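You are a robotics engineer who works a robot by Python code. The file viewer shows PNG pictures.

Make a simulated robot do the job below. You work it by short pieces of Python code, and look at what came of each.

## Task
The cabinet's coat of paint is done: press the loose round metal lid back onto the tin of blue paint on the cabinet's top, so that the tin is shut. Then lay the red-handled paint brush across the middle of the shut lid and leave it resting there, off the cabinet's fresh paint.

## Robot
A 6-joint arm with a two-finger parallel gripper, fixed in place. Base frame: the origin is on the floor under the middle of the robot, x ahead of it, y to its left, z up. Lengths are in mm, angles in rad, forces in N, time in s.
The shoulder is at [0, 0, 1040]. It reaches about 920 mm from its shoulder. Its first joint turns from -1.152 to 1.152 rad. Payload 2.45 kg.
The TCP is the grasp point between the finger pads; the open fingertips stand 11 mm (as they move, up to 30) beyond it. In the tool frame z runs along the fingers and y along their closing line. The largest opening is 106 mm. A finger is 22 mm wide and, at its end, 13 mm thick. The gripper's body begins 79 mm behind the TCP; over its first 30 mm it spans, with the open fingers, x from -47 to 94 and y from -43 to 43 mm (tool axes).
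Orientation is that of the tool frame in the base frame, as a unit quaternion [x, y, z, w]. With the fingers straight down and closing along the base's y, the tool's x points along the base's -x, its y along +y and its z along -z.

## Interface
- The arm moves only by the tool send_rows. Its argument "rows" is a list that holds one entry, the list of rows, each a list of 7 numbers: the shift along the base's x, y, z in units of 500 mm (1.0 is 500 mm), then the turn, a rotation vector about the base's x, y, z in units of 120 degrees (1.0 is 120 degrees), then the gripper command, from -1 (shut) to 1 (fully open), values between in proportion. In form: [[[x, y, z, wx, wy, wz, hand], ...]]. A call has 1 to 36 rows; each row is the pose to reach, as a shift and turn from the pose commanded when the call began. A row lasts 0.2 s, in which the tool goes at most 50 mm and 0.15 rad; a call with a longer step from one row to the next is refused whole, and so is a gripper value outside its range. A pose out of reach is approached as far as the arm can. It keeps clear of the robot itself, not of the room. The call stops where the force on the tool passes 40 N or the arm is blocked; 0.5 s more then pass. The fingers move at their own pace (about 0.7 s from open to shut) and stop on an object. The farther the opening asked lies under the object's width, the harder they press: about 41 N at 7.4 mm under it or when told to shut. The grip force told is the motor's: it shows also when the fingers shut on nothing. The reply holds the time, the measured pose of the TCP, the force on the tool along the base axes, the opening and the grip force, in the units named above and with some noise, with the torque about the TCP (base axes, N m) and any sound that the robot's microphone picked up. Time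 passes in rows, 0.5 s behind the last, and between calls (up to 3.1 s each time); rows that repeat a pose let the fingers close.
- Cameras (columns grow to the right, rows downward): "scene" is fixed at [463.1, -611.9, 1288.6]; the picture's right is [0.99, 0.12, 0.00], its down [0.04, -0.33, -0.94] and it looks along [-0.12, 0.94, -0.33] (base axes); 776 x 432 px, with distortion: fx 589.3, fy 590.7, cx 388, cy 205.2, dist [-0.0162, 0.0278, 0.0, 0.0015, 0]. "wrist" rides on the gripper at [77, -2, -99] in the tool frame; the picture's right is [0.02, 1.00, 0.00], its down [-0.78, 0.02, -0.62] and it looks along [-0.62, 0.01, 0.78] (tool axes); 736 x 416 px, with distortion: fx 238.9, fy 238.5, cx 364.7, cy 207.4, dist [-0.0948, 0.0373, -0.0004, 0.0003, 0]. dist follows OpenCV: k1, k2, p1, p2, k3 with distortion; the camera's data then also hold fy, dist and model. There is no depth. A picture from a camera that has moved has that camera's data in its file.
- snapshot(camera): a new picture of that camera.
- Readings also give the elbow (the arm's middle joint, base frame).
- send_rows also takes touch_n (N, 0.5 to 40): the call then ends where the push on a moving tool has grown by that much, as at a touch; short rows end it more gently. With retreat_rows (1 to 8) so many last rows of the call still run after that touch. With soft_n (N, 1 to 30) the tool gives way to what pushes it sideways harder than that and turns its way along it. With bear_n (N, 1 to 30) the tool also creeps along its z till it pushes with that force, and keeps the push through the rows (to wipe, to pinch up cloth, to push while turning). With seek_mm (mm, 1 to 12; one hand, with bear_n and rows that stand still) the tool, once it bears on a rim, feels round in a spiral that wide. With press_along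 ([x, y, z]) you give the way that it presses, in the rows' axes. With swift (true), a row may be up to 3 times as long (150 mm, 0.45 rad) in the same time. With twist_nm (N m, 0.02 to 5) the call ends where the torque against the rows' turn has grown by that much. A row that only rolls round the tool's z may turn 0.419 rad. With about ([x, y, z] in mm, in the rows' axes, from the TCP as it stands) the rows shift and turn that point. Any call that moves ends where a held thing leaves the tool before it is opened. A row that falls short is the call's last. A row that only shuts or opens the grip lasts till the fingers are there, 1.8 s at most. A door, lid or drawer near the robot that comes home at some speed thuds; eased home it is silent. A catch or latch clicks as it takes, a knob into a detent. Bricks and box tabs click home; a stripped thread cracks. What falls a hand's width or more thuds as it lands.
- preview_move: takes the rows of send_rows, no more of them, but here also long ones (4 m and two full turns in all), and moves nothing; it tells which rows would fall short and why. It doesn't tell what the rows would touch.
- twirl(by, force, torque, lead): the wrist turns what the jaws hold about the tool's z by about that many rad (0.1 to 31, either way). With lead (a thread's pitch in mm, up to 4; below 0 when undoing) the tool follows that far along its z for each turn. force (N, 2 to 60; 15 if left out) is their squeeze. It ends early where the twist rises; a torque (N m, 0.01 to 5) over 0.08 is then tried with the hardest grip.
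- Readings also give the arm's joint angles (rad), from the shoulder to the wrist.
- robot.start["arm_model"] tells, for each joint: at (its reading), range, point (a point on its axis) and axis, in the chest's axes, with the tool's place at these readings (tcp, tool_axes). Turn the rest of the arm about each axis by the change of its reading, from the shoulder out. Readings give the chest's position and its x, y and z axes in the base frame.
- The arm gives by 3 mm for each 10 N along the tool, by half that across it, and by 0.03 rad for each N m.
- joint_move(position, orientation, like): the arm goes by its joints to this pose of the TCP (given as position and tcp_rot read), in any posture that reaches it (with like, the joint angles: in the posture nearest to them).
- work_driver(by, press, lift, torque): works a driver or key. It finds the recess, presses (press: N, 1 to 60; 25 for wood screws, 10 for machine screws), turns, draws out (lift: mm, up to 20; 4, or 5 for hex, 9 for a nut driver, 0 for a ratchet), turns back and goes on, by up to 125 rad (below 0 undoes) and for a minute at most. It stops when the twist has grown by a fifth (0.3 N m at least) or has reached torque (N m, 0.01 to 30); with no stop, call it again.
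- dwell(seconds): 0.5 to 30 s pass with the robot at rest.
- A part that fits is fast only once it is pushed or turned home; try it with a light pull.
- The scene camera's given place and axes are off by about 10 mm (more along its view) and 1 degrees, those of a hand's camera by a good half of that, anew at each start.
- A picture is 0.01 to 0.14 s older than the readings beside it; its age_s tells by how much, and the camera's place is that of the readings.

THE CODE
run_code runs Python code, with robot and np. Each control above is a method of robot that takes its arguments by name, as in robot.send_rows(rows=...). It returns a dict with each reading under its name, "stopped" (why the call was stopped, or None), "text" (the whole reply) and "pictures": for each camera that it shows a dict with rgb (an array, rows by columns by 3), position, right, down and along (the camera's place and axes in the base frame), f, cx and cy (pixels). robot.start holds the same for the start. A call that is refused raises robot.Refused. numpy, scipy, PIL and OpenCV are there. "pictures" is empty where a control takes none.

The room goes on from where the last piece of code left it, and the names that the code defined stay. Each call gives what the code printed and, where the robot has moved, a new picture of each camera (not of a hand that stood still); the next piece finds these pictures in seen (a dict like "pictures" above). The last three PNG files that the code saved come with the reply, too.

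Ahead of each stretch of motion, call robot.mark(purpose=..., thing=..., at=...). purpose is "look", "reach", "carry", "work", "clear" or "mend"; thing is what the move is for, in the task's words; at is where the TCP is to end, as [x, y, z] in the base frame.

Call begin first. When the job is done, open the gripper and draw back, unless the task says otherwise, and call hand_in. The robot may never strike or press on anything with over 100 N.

Request:
begin()

```text
The code runs in /workdir/runs/start0.
t: 0.0
position: [380.9, 185.9, 1123.7]
tcp_rot: [-0.001, 1.0, 0.0, 0.0]
force: [0.8, 0.0, -0.5]
wrist_torque: [-0.01, -0.02, -0.03]
grip_width: 105.9
grip_force: 0.1
joint angles: [-0.452, 0.117, 0.0, 1.571, 0.0, 1.571, 0.452]
elbow: [31.3, 17.8, 1353.3]
chest position: [0.1, -1.7, 1040.0]
chest axes: [[1.0, 0.0, 0.0], [0.0, 1.0, 0.0], [0.0, 0.0, 1.0]]
at 0 s; pictures: scene, wrist
```

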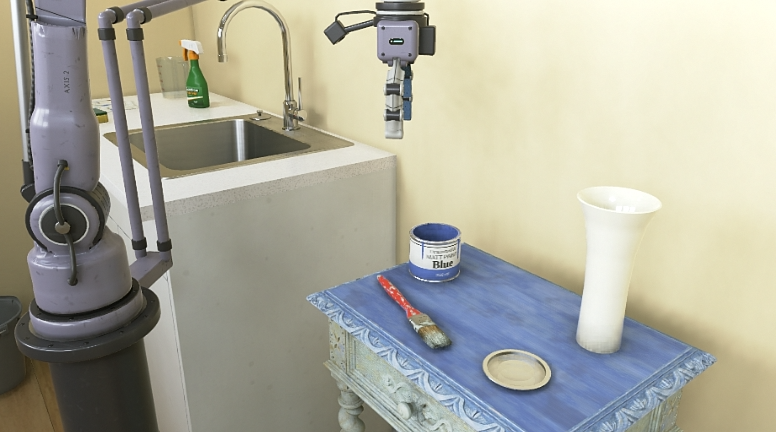

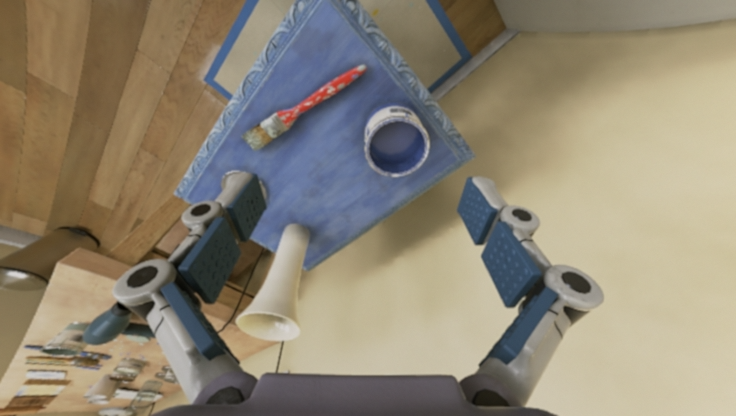

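```python
import cv2, json
from PIL import Image
S=robot.start
print(S.keys())
for k,v in S.items():
    if k not in('pictures',): print(k,v)
for c,p in S['pictures'].items():
    print(c,{k:v for k,v in p.items() if k!='rgb'})
def crop(p,box,name,s=4):
    im=Image.fromarray(p['rgb'] if isinstance(p,dict) else p).crop(box); im=im.resize((im.width*s,im.height*s),Image.BICUBIC); im.save(name)
crop(S['pictures']['scene'],(290,170,730,432),'a.png',3)
crop(S['pictures']['wrist'],(160,0,500,290),'b.png',4)
```

```text
dict_keys(['stopped', 'text', 't', 'position', 'tcp_rot', 'force', 'wrist_torque', 'grip_width', 'grip_force', 'joint angles', 'elbow', 'chest position', 'chest axes', 'pictures', 'arm_model'])
stopped None
text t: 0.0
position: [380.9, 185.9, 1123.7]
tcp_rot: [-0.001, 1.0, 0.0, 0.0]
force: [0.8, 0.0, -0.5]
wrist_torque: [-0.01, -0.02, -0.03]
grip_width: 105.9
grip_force: 0.1
joint angles: [-0.452, 0.117, 0.0, 1.571, 0.0, 1.571, 0.452]
elbow: [31.3, 17.8, 1353.3]
chest position: [0.1, -1.7, 1040.0]
chest axes: [[1.0, 0.0, 0.0], [0.0, 1.0, 0.0], [0.0, 0.0, 1.0]]
t 0.0
position [380.9, 185.9, 1123.7]
tcp_rot [-0.001, 1.0, 0.0, 0.0]
force [0.8, 0.0, -0.5]
wrist_torque [-0.01, -0.02, -0.03]
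grip_width 105.9
grip_force 0.1
joint angles [-0.452, 0.117, 0.0, 1.571, 0.0, 1.571, 0.452]
elbow [31.3, 17.8, 1353.3]
chest position [0.1, -1.7, 1040.0]
chest axes [[1.0, 0.0, 0.0], [0.0, 1.0, 0.0], [0.0, 0.0, 1.0]]
arm_model {'at': [-0.45169, 0.11694, 0.0, 1.57115, 0.0, 1.57027, 0.45152], 'range': [[-1.11701, 1.11701], [-0.90757, 1.46608], [0.0, 0.0], [0.48869, 2.9147], [-2.86234, 2.86234], [-2.00713, 2.00713], [-3.00197, 3.00197]], 'point': [[0.0, 0.0, -115.0], [0.0, 0.0, 0.0], [9.8, 4.8, 93.0], [32.7, 15.9, 309.9], [291.9, 141.6, 309.8], [381.8, 185.2, 309.8], [381.9, 185.3, 245.8]], 'axis': [[0.0, 0.0, -1.0], [0.0, 0.0, 0.0], [0.0, 0.0, 0.0], [0.0, 0.0, 0.0], [0.8997, 0.4365, 0.0], [-0.4365, 0.8997, 0.0001], [0.0004, 0.0002, -1.0]], 'slides': [False, False, False, False, False, False, False], 'tcp': [381.9, 185.3, 83.8], 'tool_axes': [[-1.0, -0.0002, -0.0004], [-0.0002, 1.0, 0.0002], [0.0004, 0.0002, -1.0]]}
scene {'position': array([ 463.1, -611.9, 1288.6]), 'right': array([0.9923, 0.1241, 0.    ]), 'down': array([ 0.0414, -0.3307, -0.9428]), 'along': array([-0.117 ,  0.9355, -0.3333]), 'f': 589.3, 'cx': 388.0, 'cy': 205.2, 'fy': 590.7, 'dist': array([-0.0162,  0.0278,  0.    ,  0.0015,  0.    ]), 'model': 'radial', 'age_s': 0.046}
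wrist {'position': array([ 305.5,  183. , 1222.7]), 'right': array([-0.0213,  0.9998, -0.0019]), 'down': array([0.7841, 0.0179, 0.6204]), 'along': array([ 0.6203,  0.0117, -0.7843]), 'f': 238.9, 'cx': 364.7, 'cy': 207.4, 'fy': 238.5, 'dist': array([-0.0948,  0.0373, -0.0004,  0.0003,  0.    ]), 'model': 'radial', 'age_s': 0.048}
at 0 s; pictures: a.png, b.png
```

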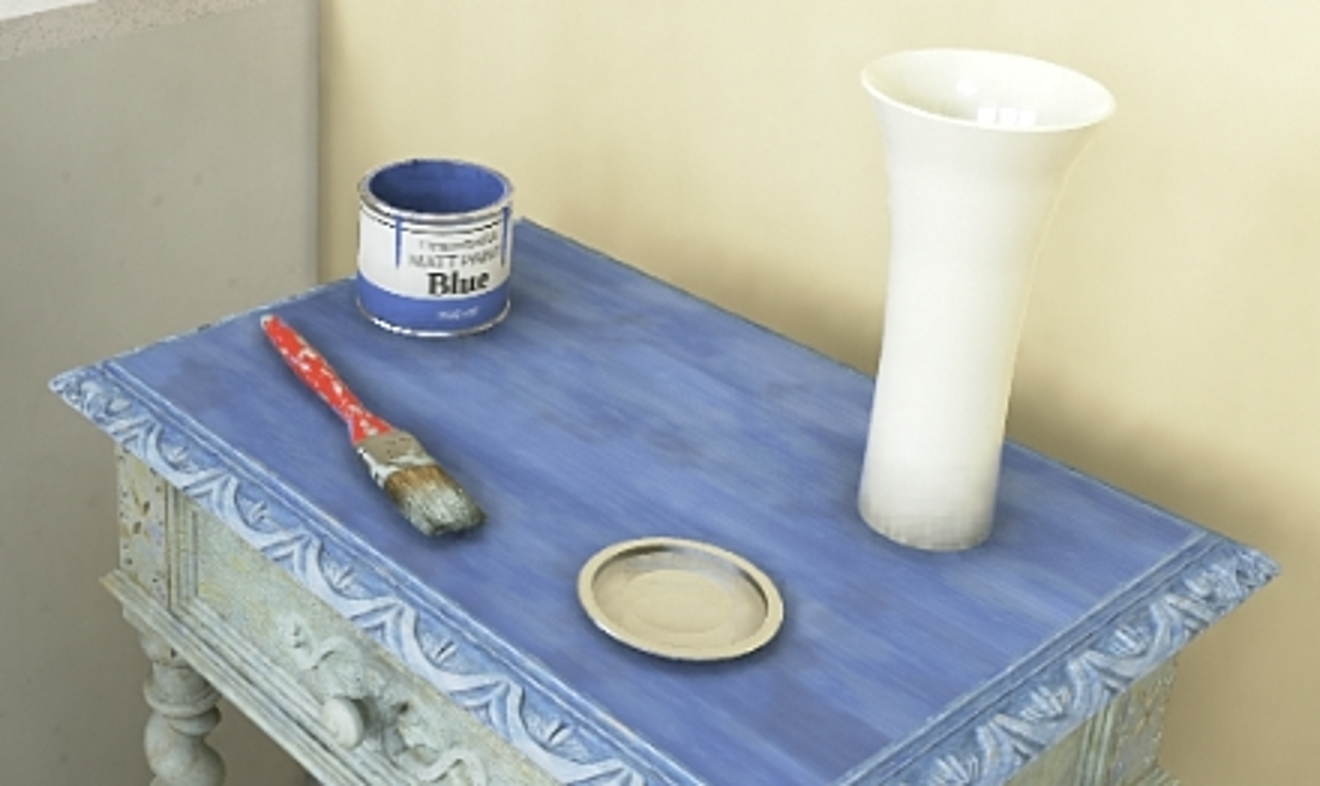

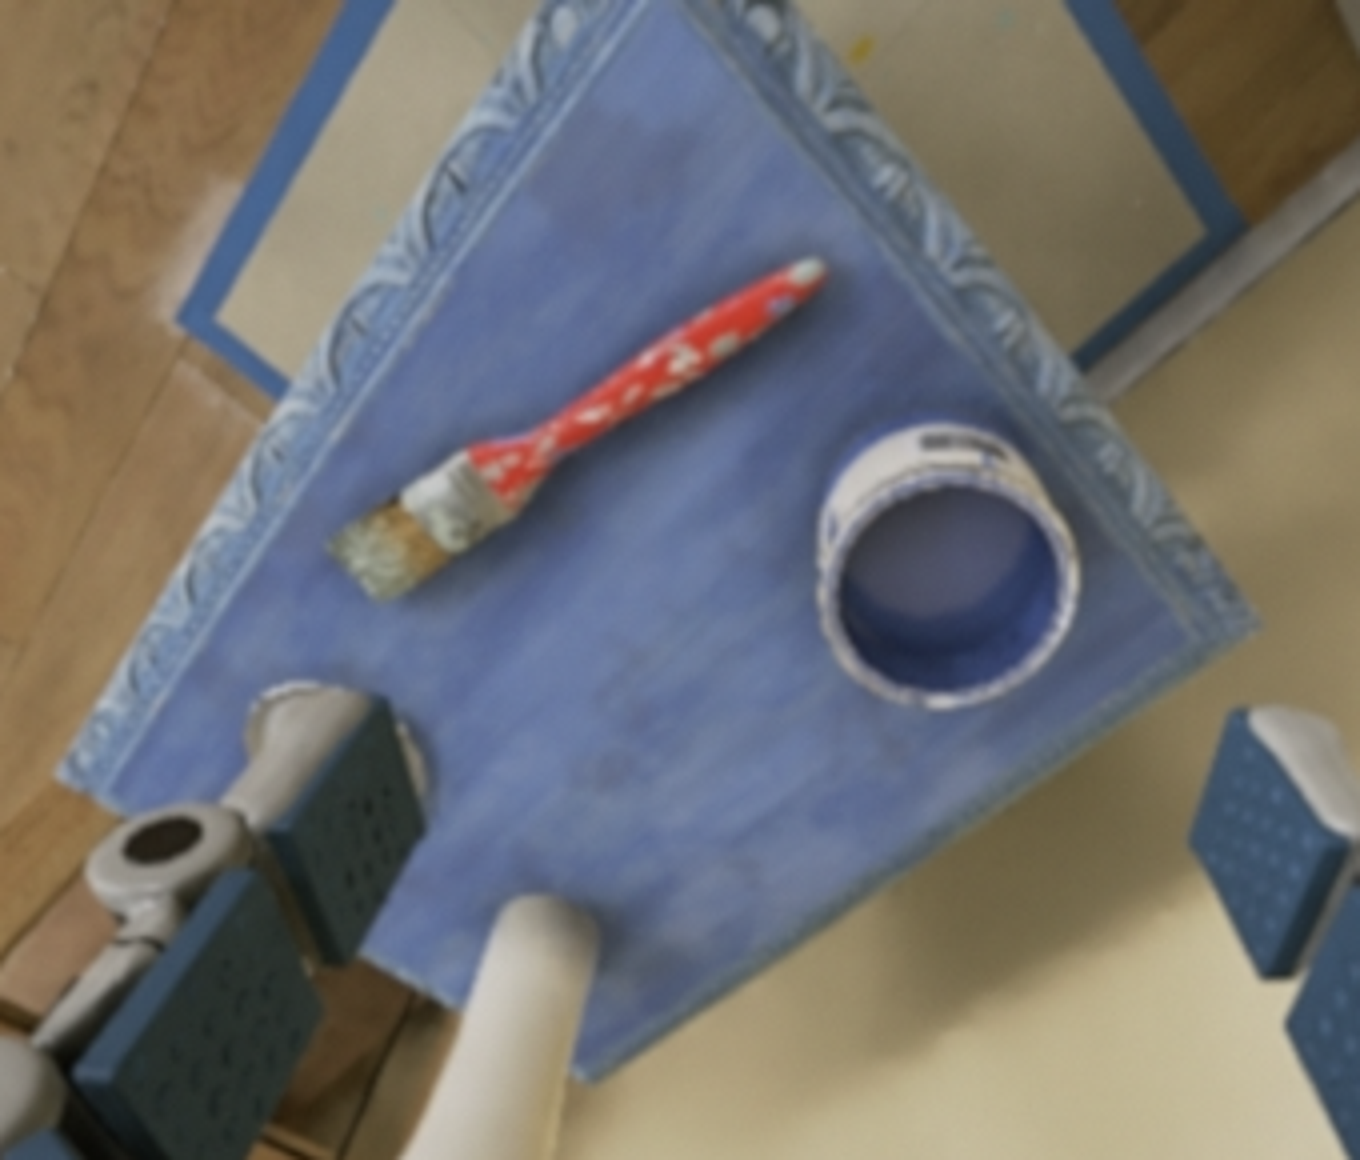

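```python
from scipy.spatial.transform import Rotation as R
from scipy.optimize import least_squares
def Kd(p): return np.array([[p['f'],0,p['cx']],[0,p['fy'],p['cy']],[0,0,1.]]), np.array(p['dist'],float)
def Rc(p):
    M=np.array([p['right'],p['down'],p['along']],float).T
    u,s,vt=np.linalg.svd(M); return u@vt
def ray(p,uv):
    K,d=Kd(p); n=cv2.undistortPointsIter(np.array(uv,float).reshape(-1,1,2),K,d,None,None,(3,100,1e-9)).reshape(-1,2)
    v=np.c_[n,np.ones(len(n))]@Rc(p).T
    return v/np.linalg.norm(v,axis=1)[:,None]
def onz(p,uv,z):
    v=ray(p,uv); o=np.array(p['position']); return o+v*((z-o[2])/v[:,2])[:,None]
def proj(p,X):
    K,d=Kd(p); Xc=(np.array(X,float).reshape(-1,3)-p['position'])@Rc(p)
    return cv2.projectPoints(Xc,np.zeros(3),np.zeros(3),K,d)[0].reshape(-1,2)
def tri(obs):
    A=np.zeros((3,3));b=np.zeros(3)
    for p,uv in obs:
        v=ray(p,uv)[0];M=np.eye(3)-np.outer(v,v);A+=M;b+=M@p['position']
    X=np.linalg.solve(A,b)
    return X,[np.round(np.linalg.norm(np.cross(X-p['position'],ray(p,uv)[0])),1) for p,uv in obs]
sc=S['pictures']['scene'];w0=S['pictures']['wrist']
a=lambda x,y:(290+(x+.5)/3-.5,170+(y+.5)/3-.5)
b=lambda x,y:(160+(x+.5)/4-.5,(y+.5)/4-.5)
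np.set_printoptions(precision=1,suppress=True)
for n,u,v in [('tin top',a(436,186),b(948,588)),('handle end',a(265,318),b(826,266)),('corner back',a(523,217),b(1262,628)),('corner right',a(1279,570),b(590,1083)),('ferrule',a(373,438),b(490,485)),('bristle',a(455,527),b(355,572)),('vase top',(619.5,200),(268,326))]:
    print(n,*tri([(sc,u),(w0,v)]))
```

```text
tin top [428.5 224.6 949.8] [np.float64(2.5), np.float64(2.5)]
handle end [347.  185.2 890.9] [np.float64(1.1), np.float64(1.1)]
corner back [474.8 365.9 875.1] [np.float64(3.0), np.float64(3.0)]
corner right [785.4  52.5 868.3] [np.float64(0.6), np.float64(0.6)]
ferrule [413.5  69.8 893.8] [np.float64(1.3), np.float64(1.3)]
bristle [450.   10.7 888.9] [np.float64(0.6), np.float64(0.6)]
vase top [ 646.2   51.6 1070. ] [np.float64(0.1), np.float64(0.1)]
at 0 s; pictures: none, as the robot has not moved
```

```python
def avg(cam,n=6):
    ps=[robot.snapshot(camera=cam)['pictures'][cam] for i in range(n)]
    p=dict(ps[-1]); p['rgb']=np.mean([q['rgb'].astype(float) for q in ps],0).round().astype(np.uint8)
    for k in('position','right','down','along'): p[k]=np.mean([q[k] for q in ps],0)
    return p
sc=avg('scene');w0=avg('wrist')
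crop(sc,(475,340,560,400),'a.png',14)
crop(sc,(400,215,470,290),'b.png',14)
crop(w0,(355,98,440,185),'c.png',12)
```

```text
at 0 s; pictures: a.png, b.png, c.png
```

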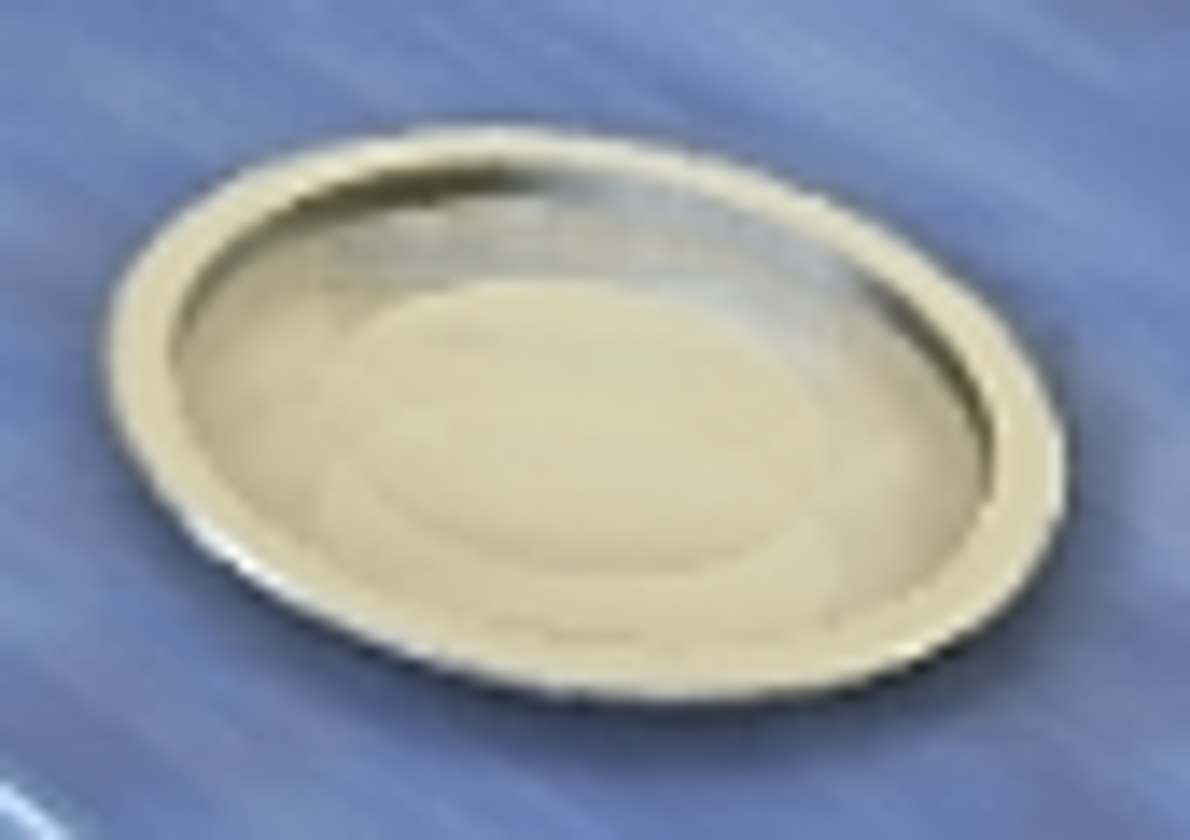

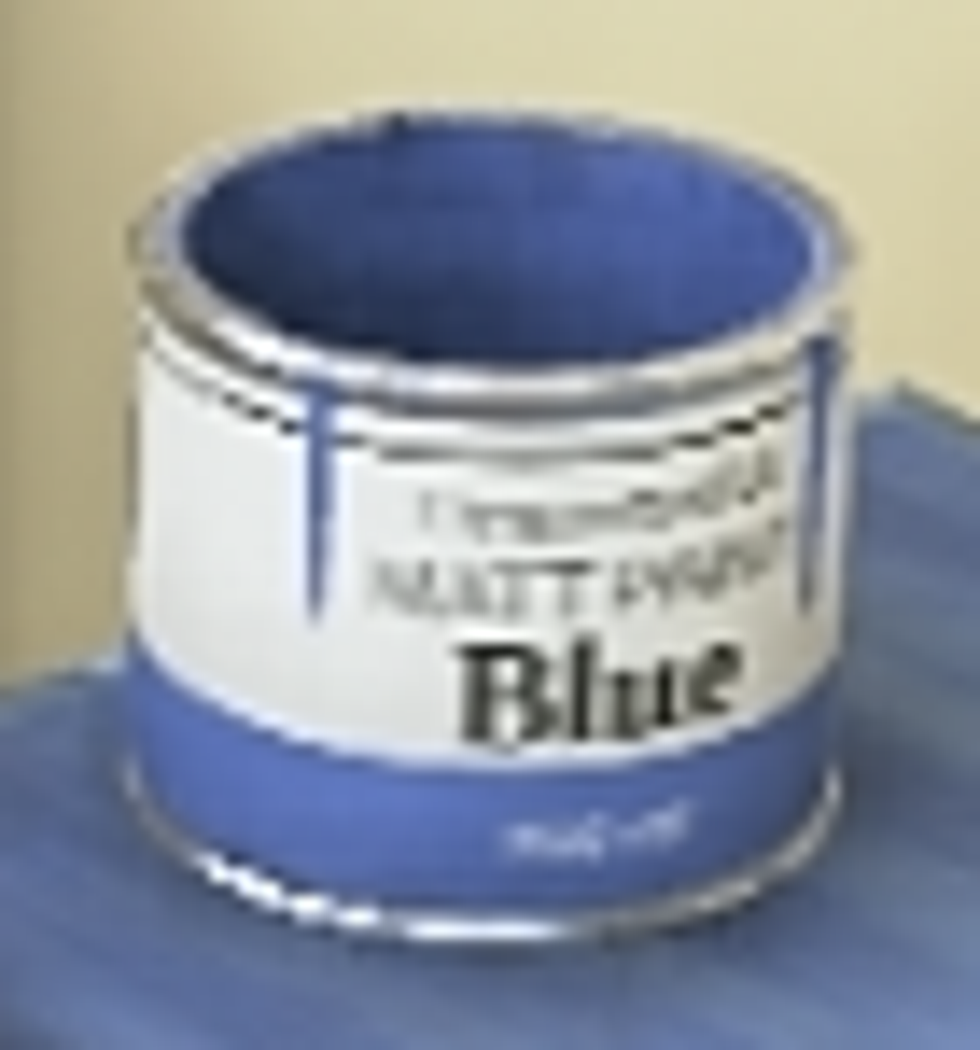

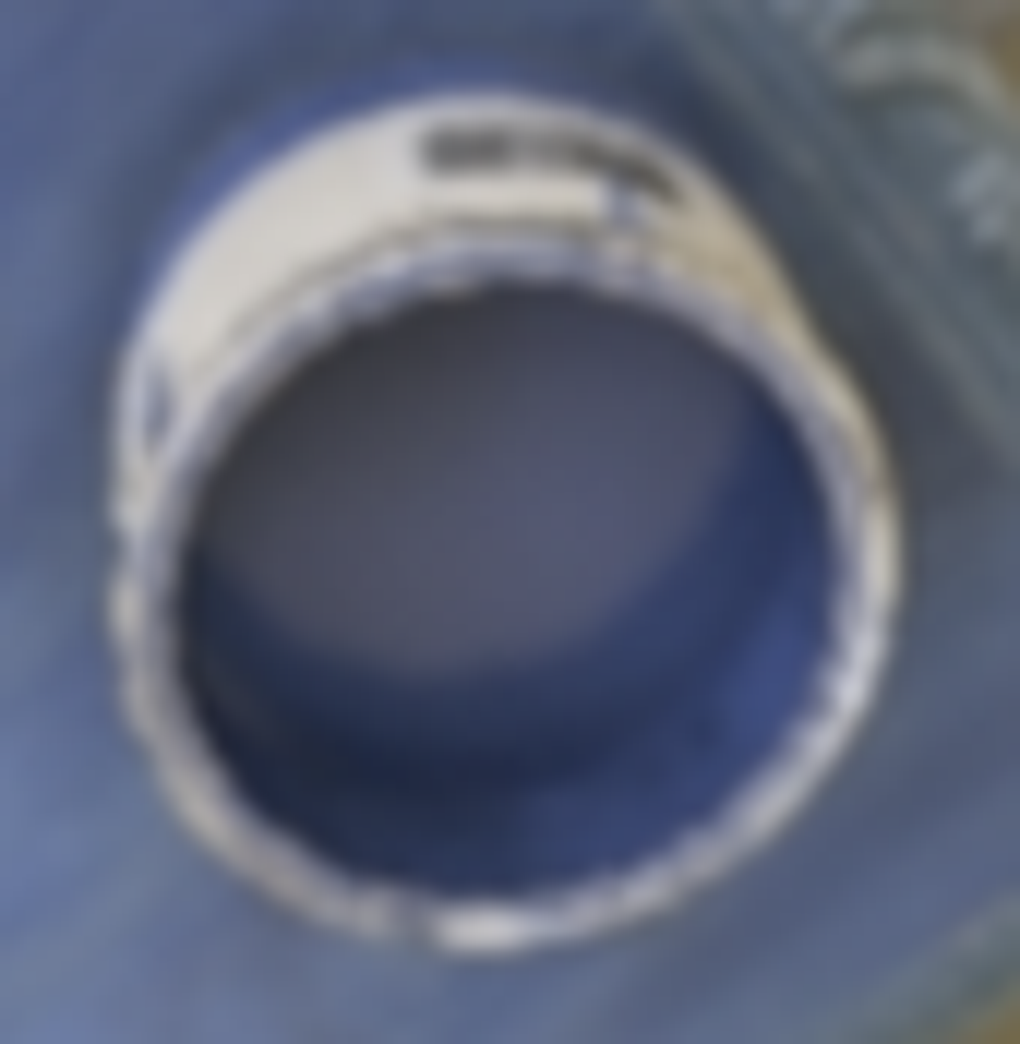

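```python
def unc(pts,x0,y0,s): return (np.array(pts,float)+.5)/s-.5+[x0,y0]
def circ(P):
    A=np.c_[2*P[:,:2],np.ones(len(P))];c=np.linalg.lstsq(A,(P[:,:2]**2).sum(1),rcond=None)[0]
    r=np.sqrt(c[2]+c[0]**2+c[1]**2);return c[:2],round(2*r,1),round(np.std(np.linalg.norm(P[:,:2]-c[:2],axis=1)),2)
lid_s=unc([(105,360),(140,270),(250,178),(400,132),(520,126),(680,152),(850,220),(980,318),(1050,410),(1066,480),(1030,575),(920,660),(780,697),(650,703),(500,680),(350,632),(200,545),(125,450)],475,340,14)
for z in(875,880,885,890,895): print('lid',z,circ(onz(sc,lid_s,z)))
tin_s=unc([(130,245),(200,163),(330,118),(480,102),(650,122),(790,180),(855,255)],400,215,14)
tin_si=unc([(180,240),(230,172),(350,130),(480,120),(630,138),(760,190),(815,255),(770,315),(650,355),(520,367),(380,352),(250,310)],400,215,14)
tin_wi=unc([(178,600),(215,465),(320,350),(430,295),(540,280),(680,305),(790,400),(838,540),(825,680),(750,800),(620,875),(480,902),(330,880),(220,760)],355,98,12)
tin_wo=unc([(110,610),(135,745),(220,870),(340,935),(480,955),(640,925),(780,835),(870,710),(902,570),(870,440)],355,98,12)
for z in(940,945,950,955): print('tin',z,circ(onz(sc,tin_si,z)),circ(onz(w0,tin_wi,z)),circ(onz(w0,tin_wo,z)))
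tin_b=unc([(122,780),(170,855),(270,910),(400,938),(520,942),(650,925),(780,870),(843,790)],400,215,14)
for z in(875,880,885,890): print('tinbase',z,circ(onz(sc,tin_b,z)))
vb=[a(860,512),a(880,535),a(935,551),a(975,546),a(993,528)]
print('vase',circ(onz(sc,vb,882)))
vt=[a(862,76),a(940,48),a(1060,64),a(1116,103),a(1030,131),a(920,115)]
print('vase',circ(onz(sc,vt,1070)))
```

```text
lid 875 (array([539.5,  -5. ]), np.float64(80.2), np.float64(0.65))
lid 880 (array([538.5, -12.4]), np.float64(79.3), np.float64(0.65))
lid 885 (array([537.6, -19.7]), np.float64(78.3), np.float64(0.64))
lid 890 (array([536.7, -27. ]), np.float64(77.3), np.float64(0.63))
lid 895 (array([535.8, -34.4]), np.float64(76.4), np.float64(0.62))
tin 940 (array([429.5, 252.2]), np.float64(71.9), np.float64(0.64)) (array([432.9, 226.2]), np.float64(71.1), np.float64(0.53)) (array([433.7, 225.6]), np.float64(83.6), np.float64(0.27))
tin 945 (array([430. , 239.8]), np.float64(70.9), np.float64(0.64)) (array([430.6, 225.5]), np.float64(69.8), np.float64(0.52)) (array([431.4, 224.9]), np.float64(82.1), np.float64(0.27))
tin 950 (array([430.5, 227.4]), np.float64(69.9), np.float64(0.63)) (array([428.4, 224.7]), np.float64(68.6), np.float64(0.51)) (array([429.1, 224.1]), np.float64(80.6), np.float64(0.26))
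tin 955 (array([431., 215.]), np.float64(68.9), np.float64(0.62)) (array([426.1, 223.9]), np.float64(67.3), np.float64(0.5)) (array([426.9, 223.3]), np.float64(79.1), np.float64(0.26))
tinbase 875 (array([429.1, 248.1]), np.float64(81.9), np.float64(0.65))
tinbase 880 (array([429.6, 237.7]), np.float64(81.0), np.float64(0.64))
tinbase 885 (array([430. , 227.3]), np.float64(80.0), np.float64(0.63))
tinbase 890 (array([430.4, 216.9]), np.float64(79.0), np.float64(0.63))
vase (array([644.4,  54.7]), np.float64(53.1), np.float64(0.45))
vase (array([646.4,  57.4]), np.float64(95.4), np.float64(1.49))
at 0 s; pictures: none, as the robot has not moved
```

```python
for i in range(3):
    r=robot.snapshot(camera='wrist'); print(r['text'])
crop(sc,(310,0,450,150),'a.png',7)
crop(w0,(170,160,560,320),'b.png',4)
cmd={'p':np.array([381.5,185.5,1123.7]),'yaw':0.,'w':106.}
def g(w): return float(np.clip(w/53-1,-1,1))
def mj(t): return 10*t**3-15*t**4+6*t**5
def ss(t): return 3*t**2-2*t**3
def rows_from(P,Y,W):
    return [[*((np.array(p)-cmd['p'])/500).tolist(),0,0,float((y-cmd['yaw'])/120),g(w)] for p,y,w in zip(P,Y,W)]
def bez(C,t):
    C=[np.array(c,float) for c in C]
    while len(C)>1: C=[(1-t)*p+t*q for p,q in zip(C[:-1],C[1:])]
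    return C[0]
def plan(p,n,yaw=None,w=None,via=()):
    yaw=cmd['yaw'] if yaw is None else yaw; w=cmd['w'] if w is None else w
    T=ss(np.arange(1,n+1)/n)
    return [bez([cmd['p'],*via,p],t) for t in T],[cmd['yaw']+(yaw-cmd['yaw'])*t for t in T],[w]*n
def run(P,Y,W,**k):
    r=robot.send_rows(rows=[rows_from(P,Y,W)],**k); print(r['text'])
    if r['stopped'] is None: cmd.update(p=np.array(P[-1],float),yaw=Y[-1],w=W[-1])
    else: cmd.update(p=np.array(r['position'],float))
    return r
pl=plan([533,-25,1000],12,yaw=-59.4,w=92)
print(robot.preview_move(rows=[rows_from(*pl)])['text'])
print(robot.preview_move(rows=[rows_from([[536,-29,910],[429,225,1020],[429,225,970],[405,85,912]],[-59.4]*4,[92]*4)])['text'])
```

```text
taken
taken
taken
every row is in reach
every row is in reach
at 0 s; pictures: scene, wrist, a.png, b.png
```

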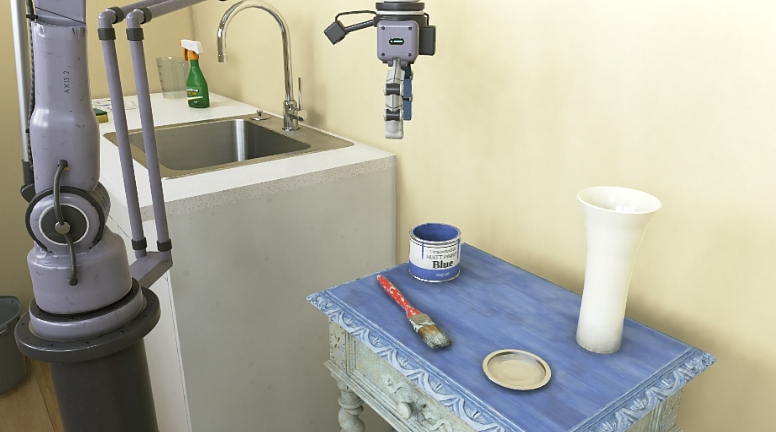

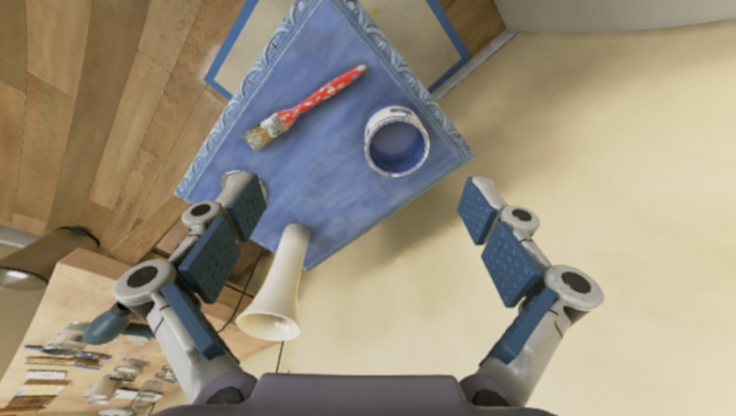

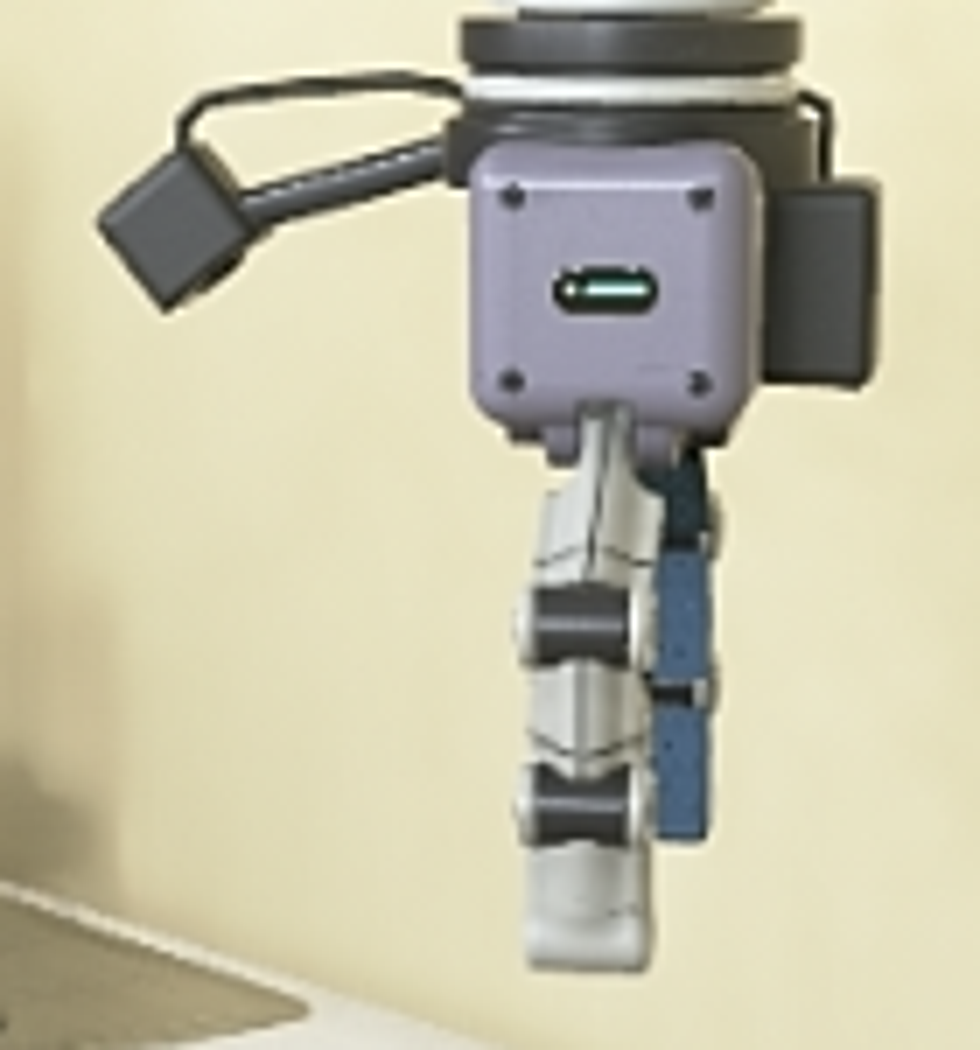

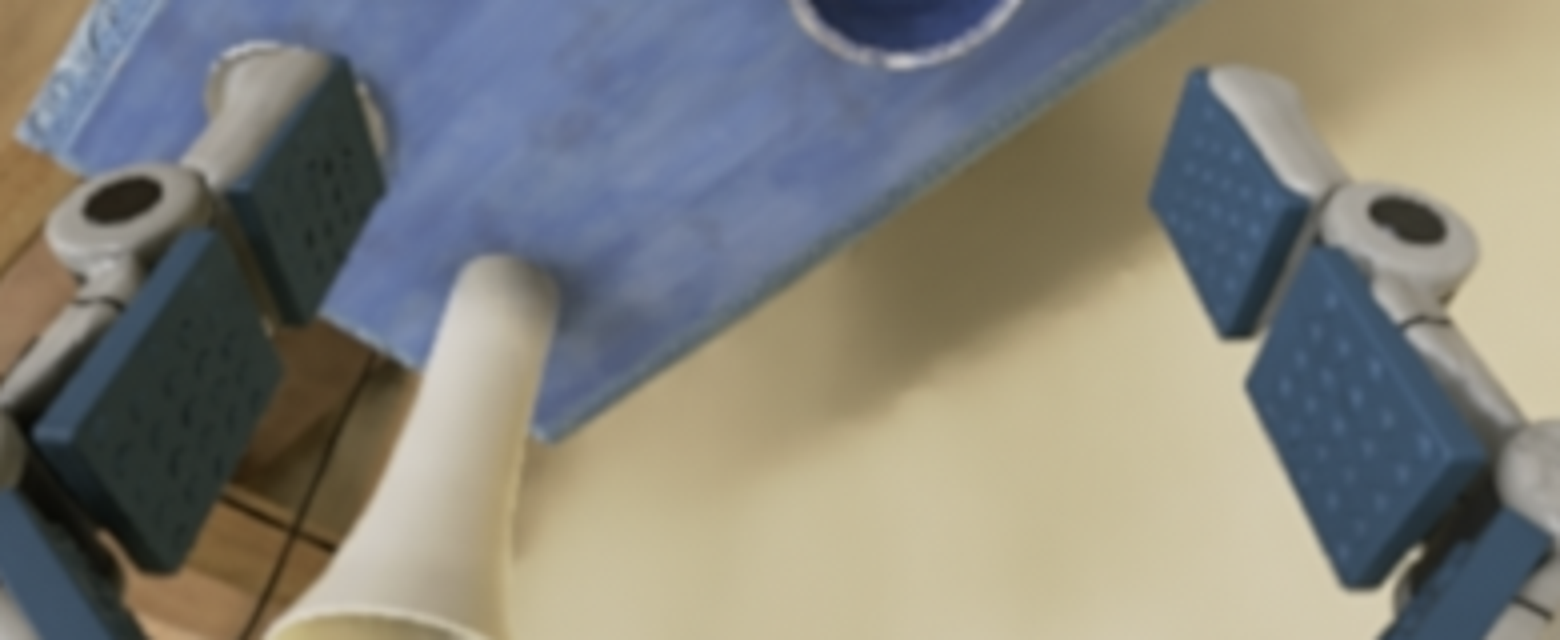

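```python
def toolcam(p,r):
    Rt=R.from_quat(r['tcp_rot']).as_matrix(); q=dict(p)
    q['position']=Rt.T@(np.array(p['position'])-r['position'])
    for k in('right','down','along'): q[k]=Rt.T@np.array(p[k])
    return q
tc=toolcam(S['pictures']['wrist'],S)
np.set_printoptions(precision=3,suppress=True)
print({k:tc[k] for k in('position','right','down','along')})
print(w0['position'],S['pictures']['wrist']['position'],seen['wrist']['position'])
np.set_printoptions(precision=1,suppress=True)
def onax(p,uv,ax,val):
    v=ray(p,uv); o=np.array(p['position']); return o+v*((val-o[ax])/v[:,ax])[:,None]
L0=unc([(349,60),(387,188),(308,326),(245,195)],170,160,4)
R0=unc([(1190,72),(1148,203),(1224,338),(1290,210)],170,160,4)
print(onax(tc,L0,1,-53));print(onax(tc,R0,1,53))
ft=unc([(527,968),(650,968)],310,0,7);print(onax(sc,ft,1,185.5-62))
ft=unc([(708,840)],310,0,7);print(onax(sc,ft,1,185.5+53))
print(r.keys())
```

```text
{'position': array([ 75.406,  -2.749, -99.   ]), 'right': array([0.019, 1.   , 0.002]), 'down': array([-0.784,  0.016, -0.62 ]), 'along': array([-0.62 ,  0.01 ,  0.784])}
[ 305.5  183.  1222.7] [ 305.5  183.  1222.7] [ 305.5  183.  1222.7]
[[ 17.7 -53.   -2.3]
 [ -1.7 -53.   -2.2]
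 [ -0.3 -53.  -28.4]
 [ 19.  -53.  -29.7]]
[[ 11.2  53.    9.3]
 [-11.3  53.    9.2]
 [ -8.6  53.  -20.3]
 [ 12.8  53.  -21.7]]
[[ 367.   123.5 1117.9]
 [ 389.7  123.5 1118.5]]
[[ 390.1  238.5 1119.4]]
dict_keys(['stopped', 'text', 'taken', 'pictures'])
at 0 s; pictures: none, as the robot has not moved
```

```python
robot.mark(purpose='reach',thing='loose round metal lid',at=[536,-29,905])
r1=run(*plan([533,-27,975],13,yaw=-59.4,w=92,via=[[505,-25,1060]]))
w1=avg('wrist',4);s1=avg('scene',4)
print(w1['position'],r1['pictures']['wrist']['position'] if r1['pictures'] else None)
crop(w1,(170,0,560,300),'a.png',4)
crop(s1,(420,160,680,410),'b.png',5)
```

```text
t: 3.1
position: [534.2, -27.4, 974.0]
tcp_rot: [0.496, 0.868, 0.001, 0.001]
force: [-0.3, -0.4, 0.8]
wrist_torque: [0.03, 0.02, -0.02]
grip_width: 92.0
grip_force: 0.1
joint angles: [0.052, 0.557, 0.0, 1.943, 0.002, 1.567, 0.984]
elbow: [164.2, -10.7, 1306.3]
joints allow a turn about the tool's z of: [1.92, -3.84]
chest position: [0.1, -1.7, 1040.0]
chest axes: [[1.0, 0.0, 0.0], [0.0, 1.0, 0.0], [0.0, 0.0, 1.0]]
[ 492.9   37.  1074. ] None
at 3 s; pictures: scene, wrist, a.png, b.png
```

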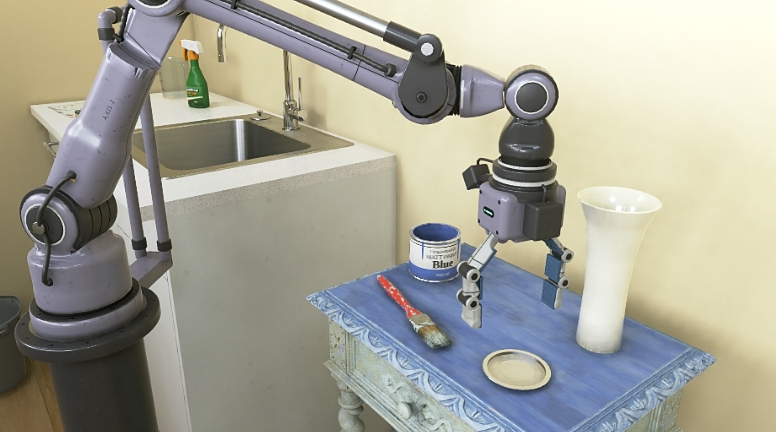

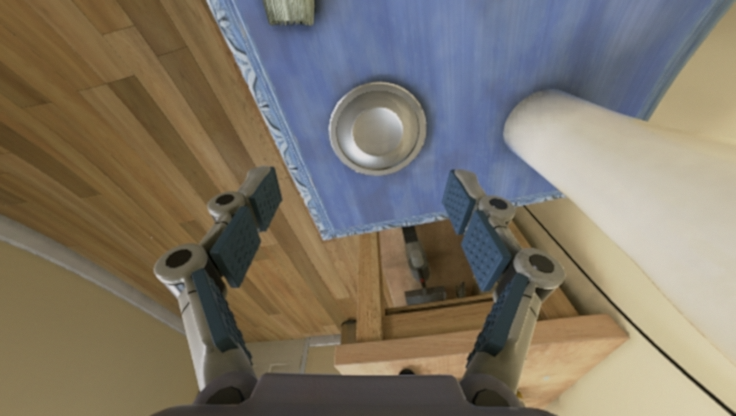

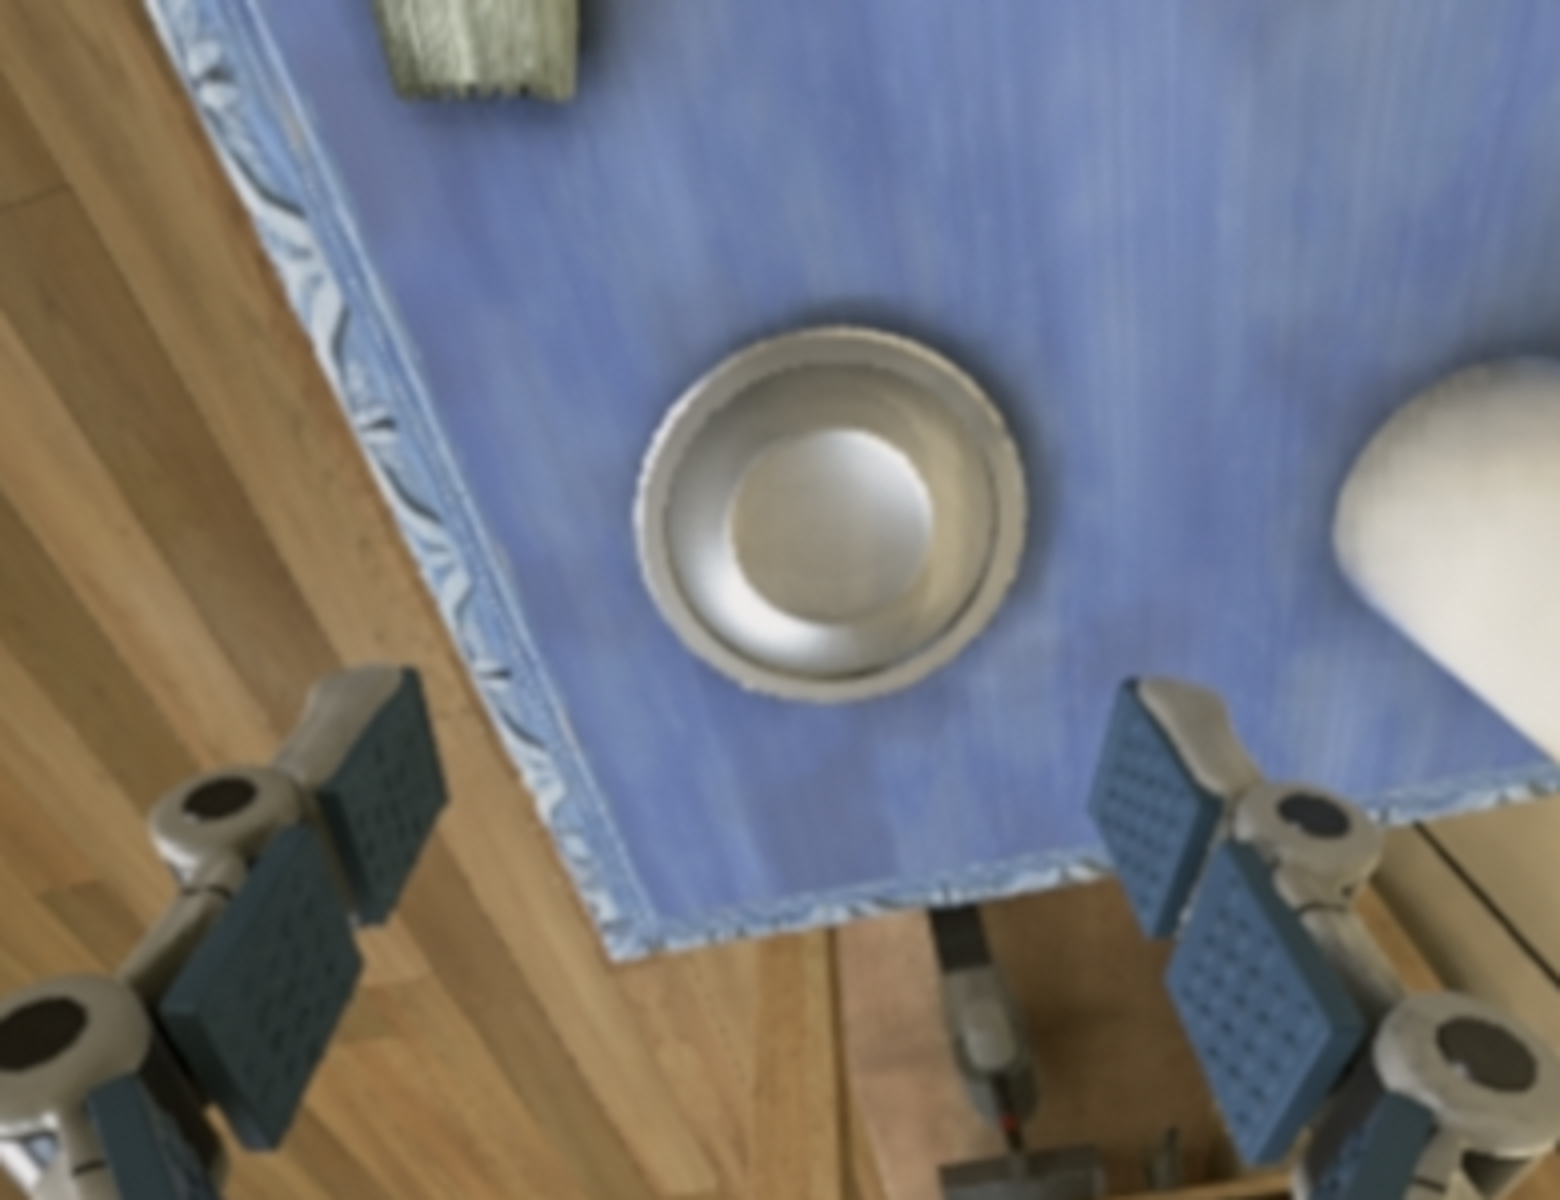

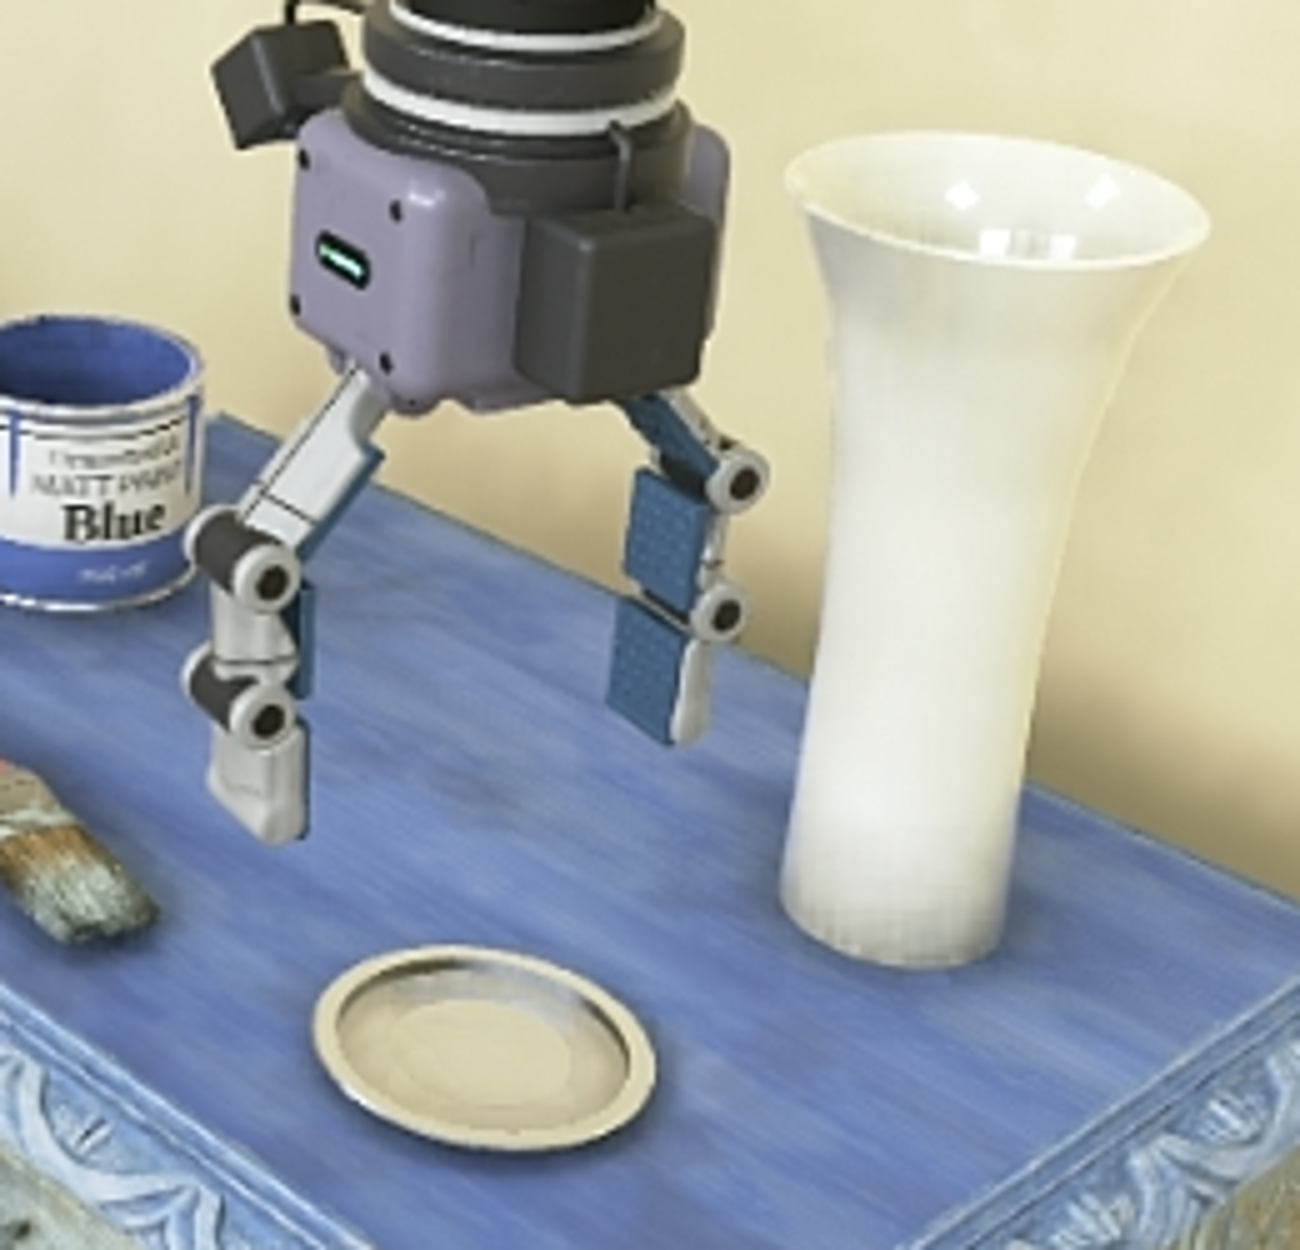

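```python
def montage(items,name,s=12,cols=None):
    ims=[Image.fromarray(p['rgb']).crop((x,y,x+w,y+h)).resize((w*s,h*s),Image.BICUBIC) for p,x,y,w,h in items]
    cols=cols or len(ims);W,H=ims[0].size
    M=Image.new('RGB',(W*cols,H*((len(ims)+cols-1)//cols)))
    for i,im in enumerate(ims): M.paste(im,(W*(i%cols),H*(i//cols)))
    M.save(name)
montage([(w0,225,170,45,80),(w0,453,170,45,80)],'a.png',14)
montage([(w1,243,160,45,80),(w1,436,160,45,80)],'b.png',14)
montage([(s1,452,285,40,50),(s1,535,265,40,50)],'c.png',18)
```

```text
at 3 s; pictures: a.png, b.png, c.png
```

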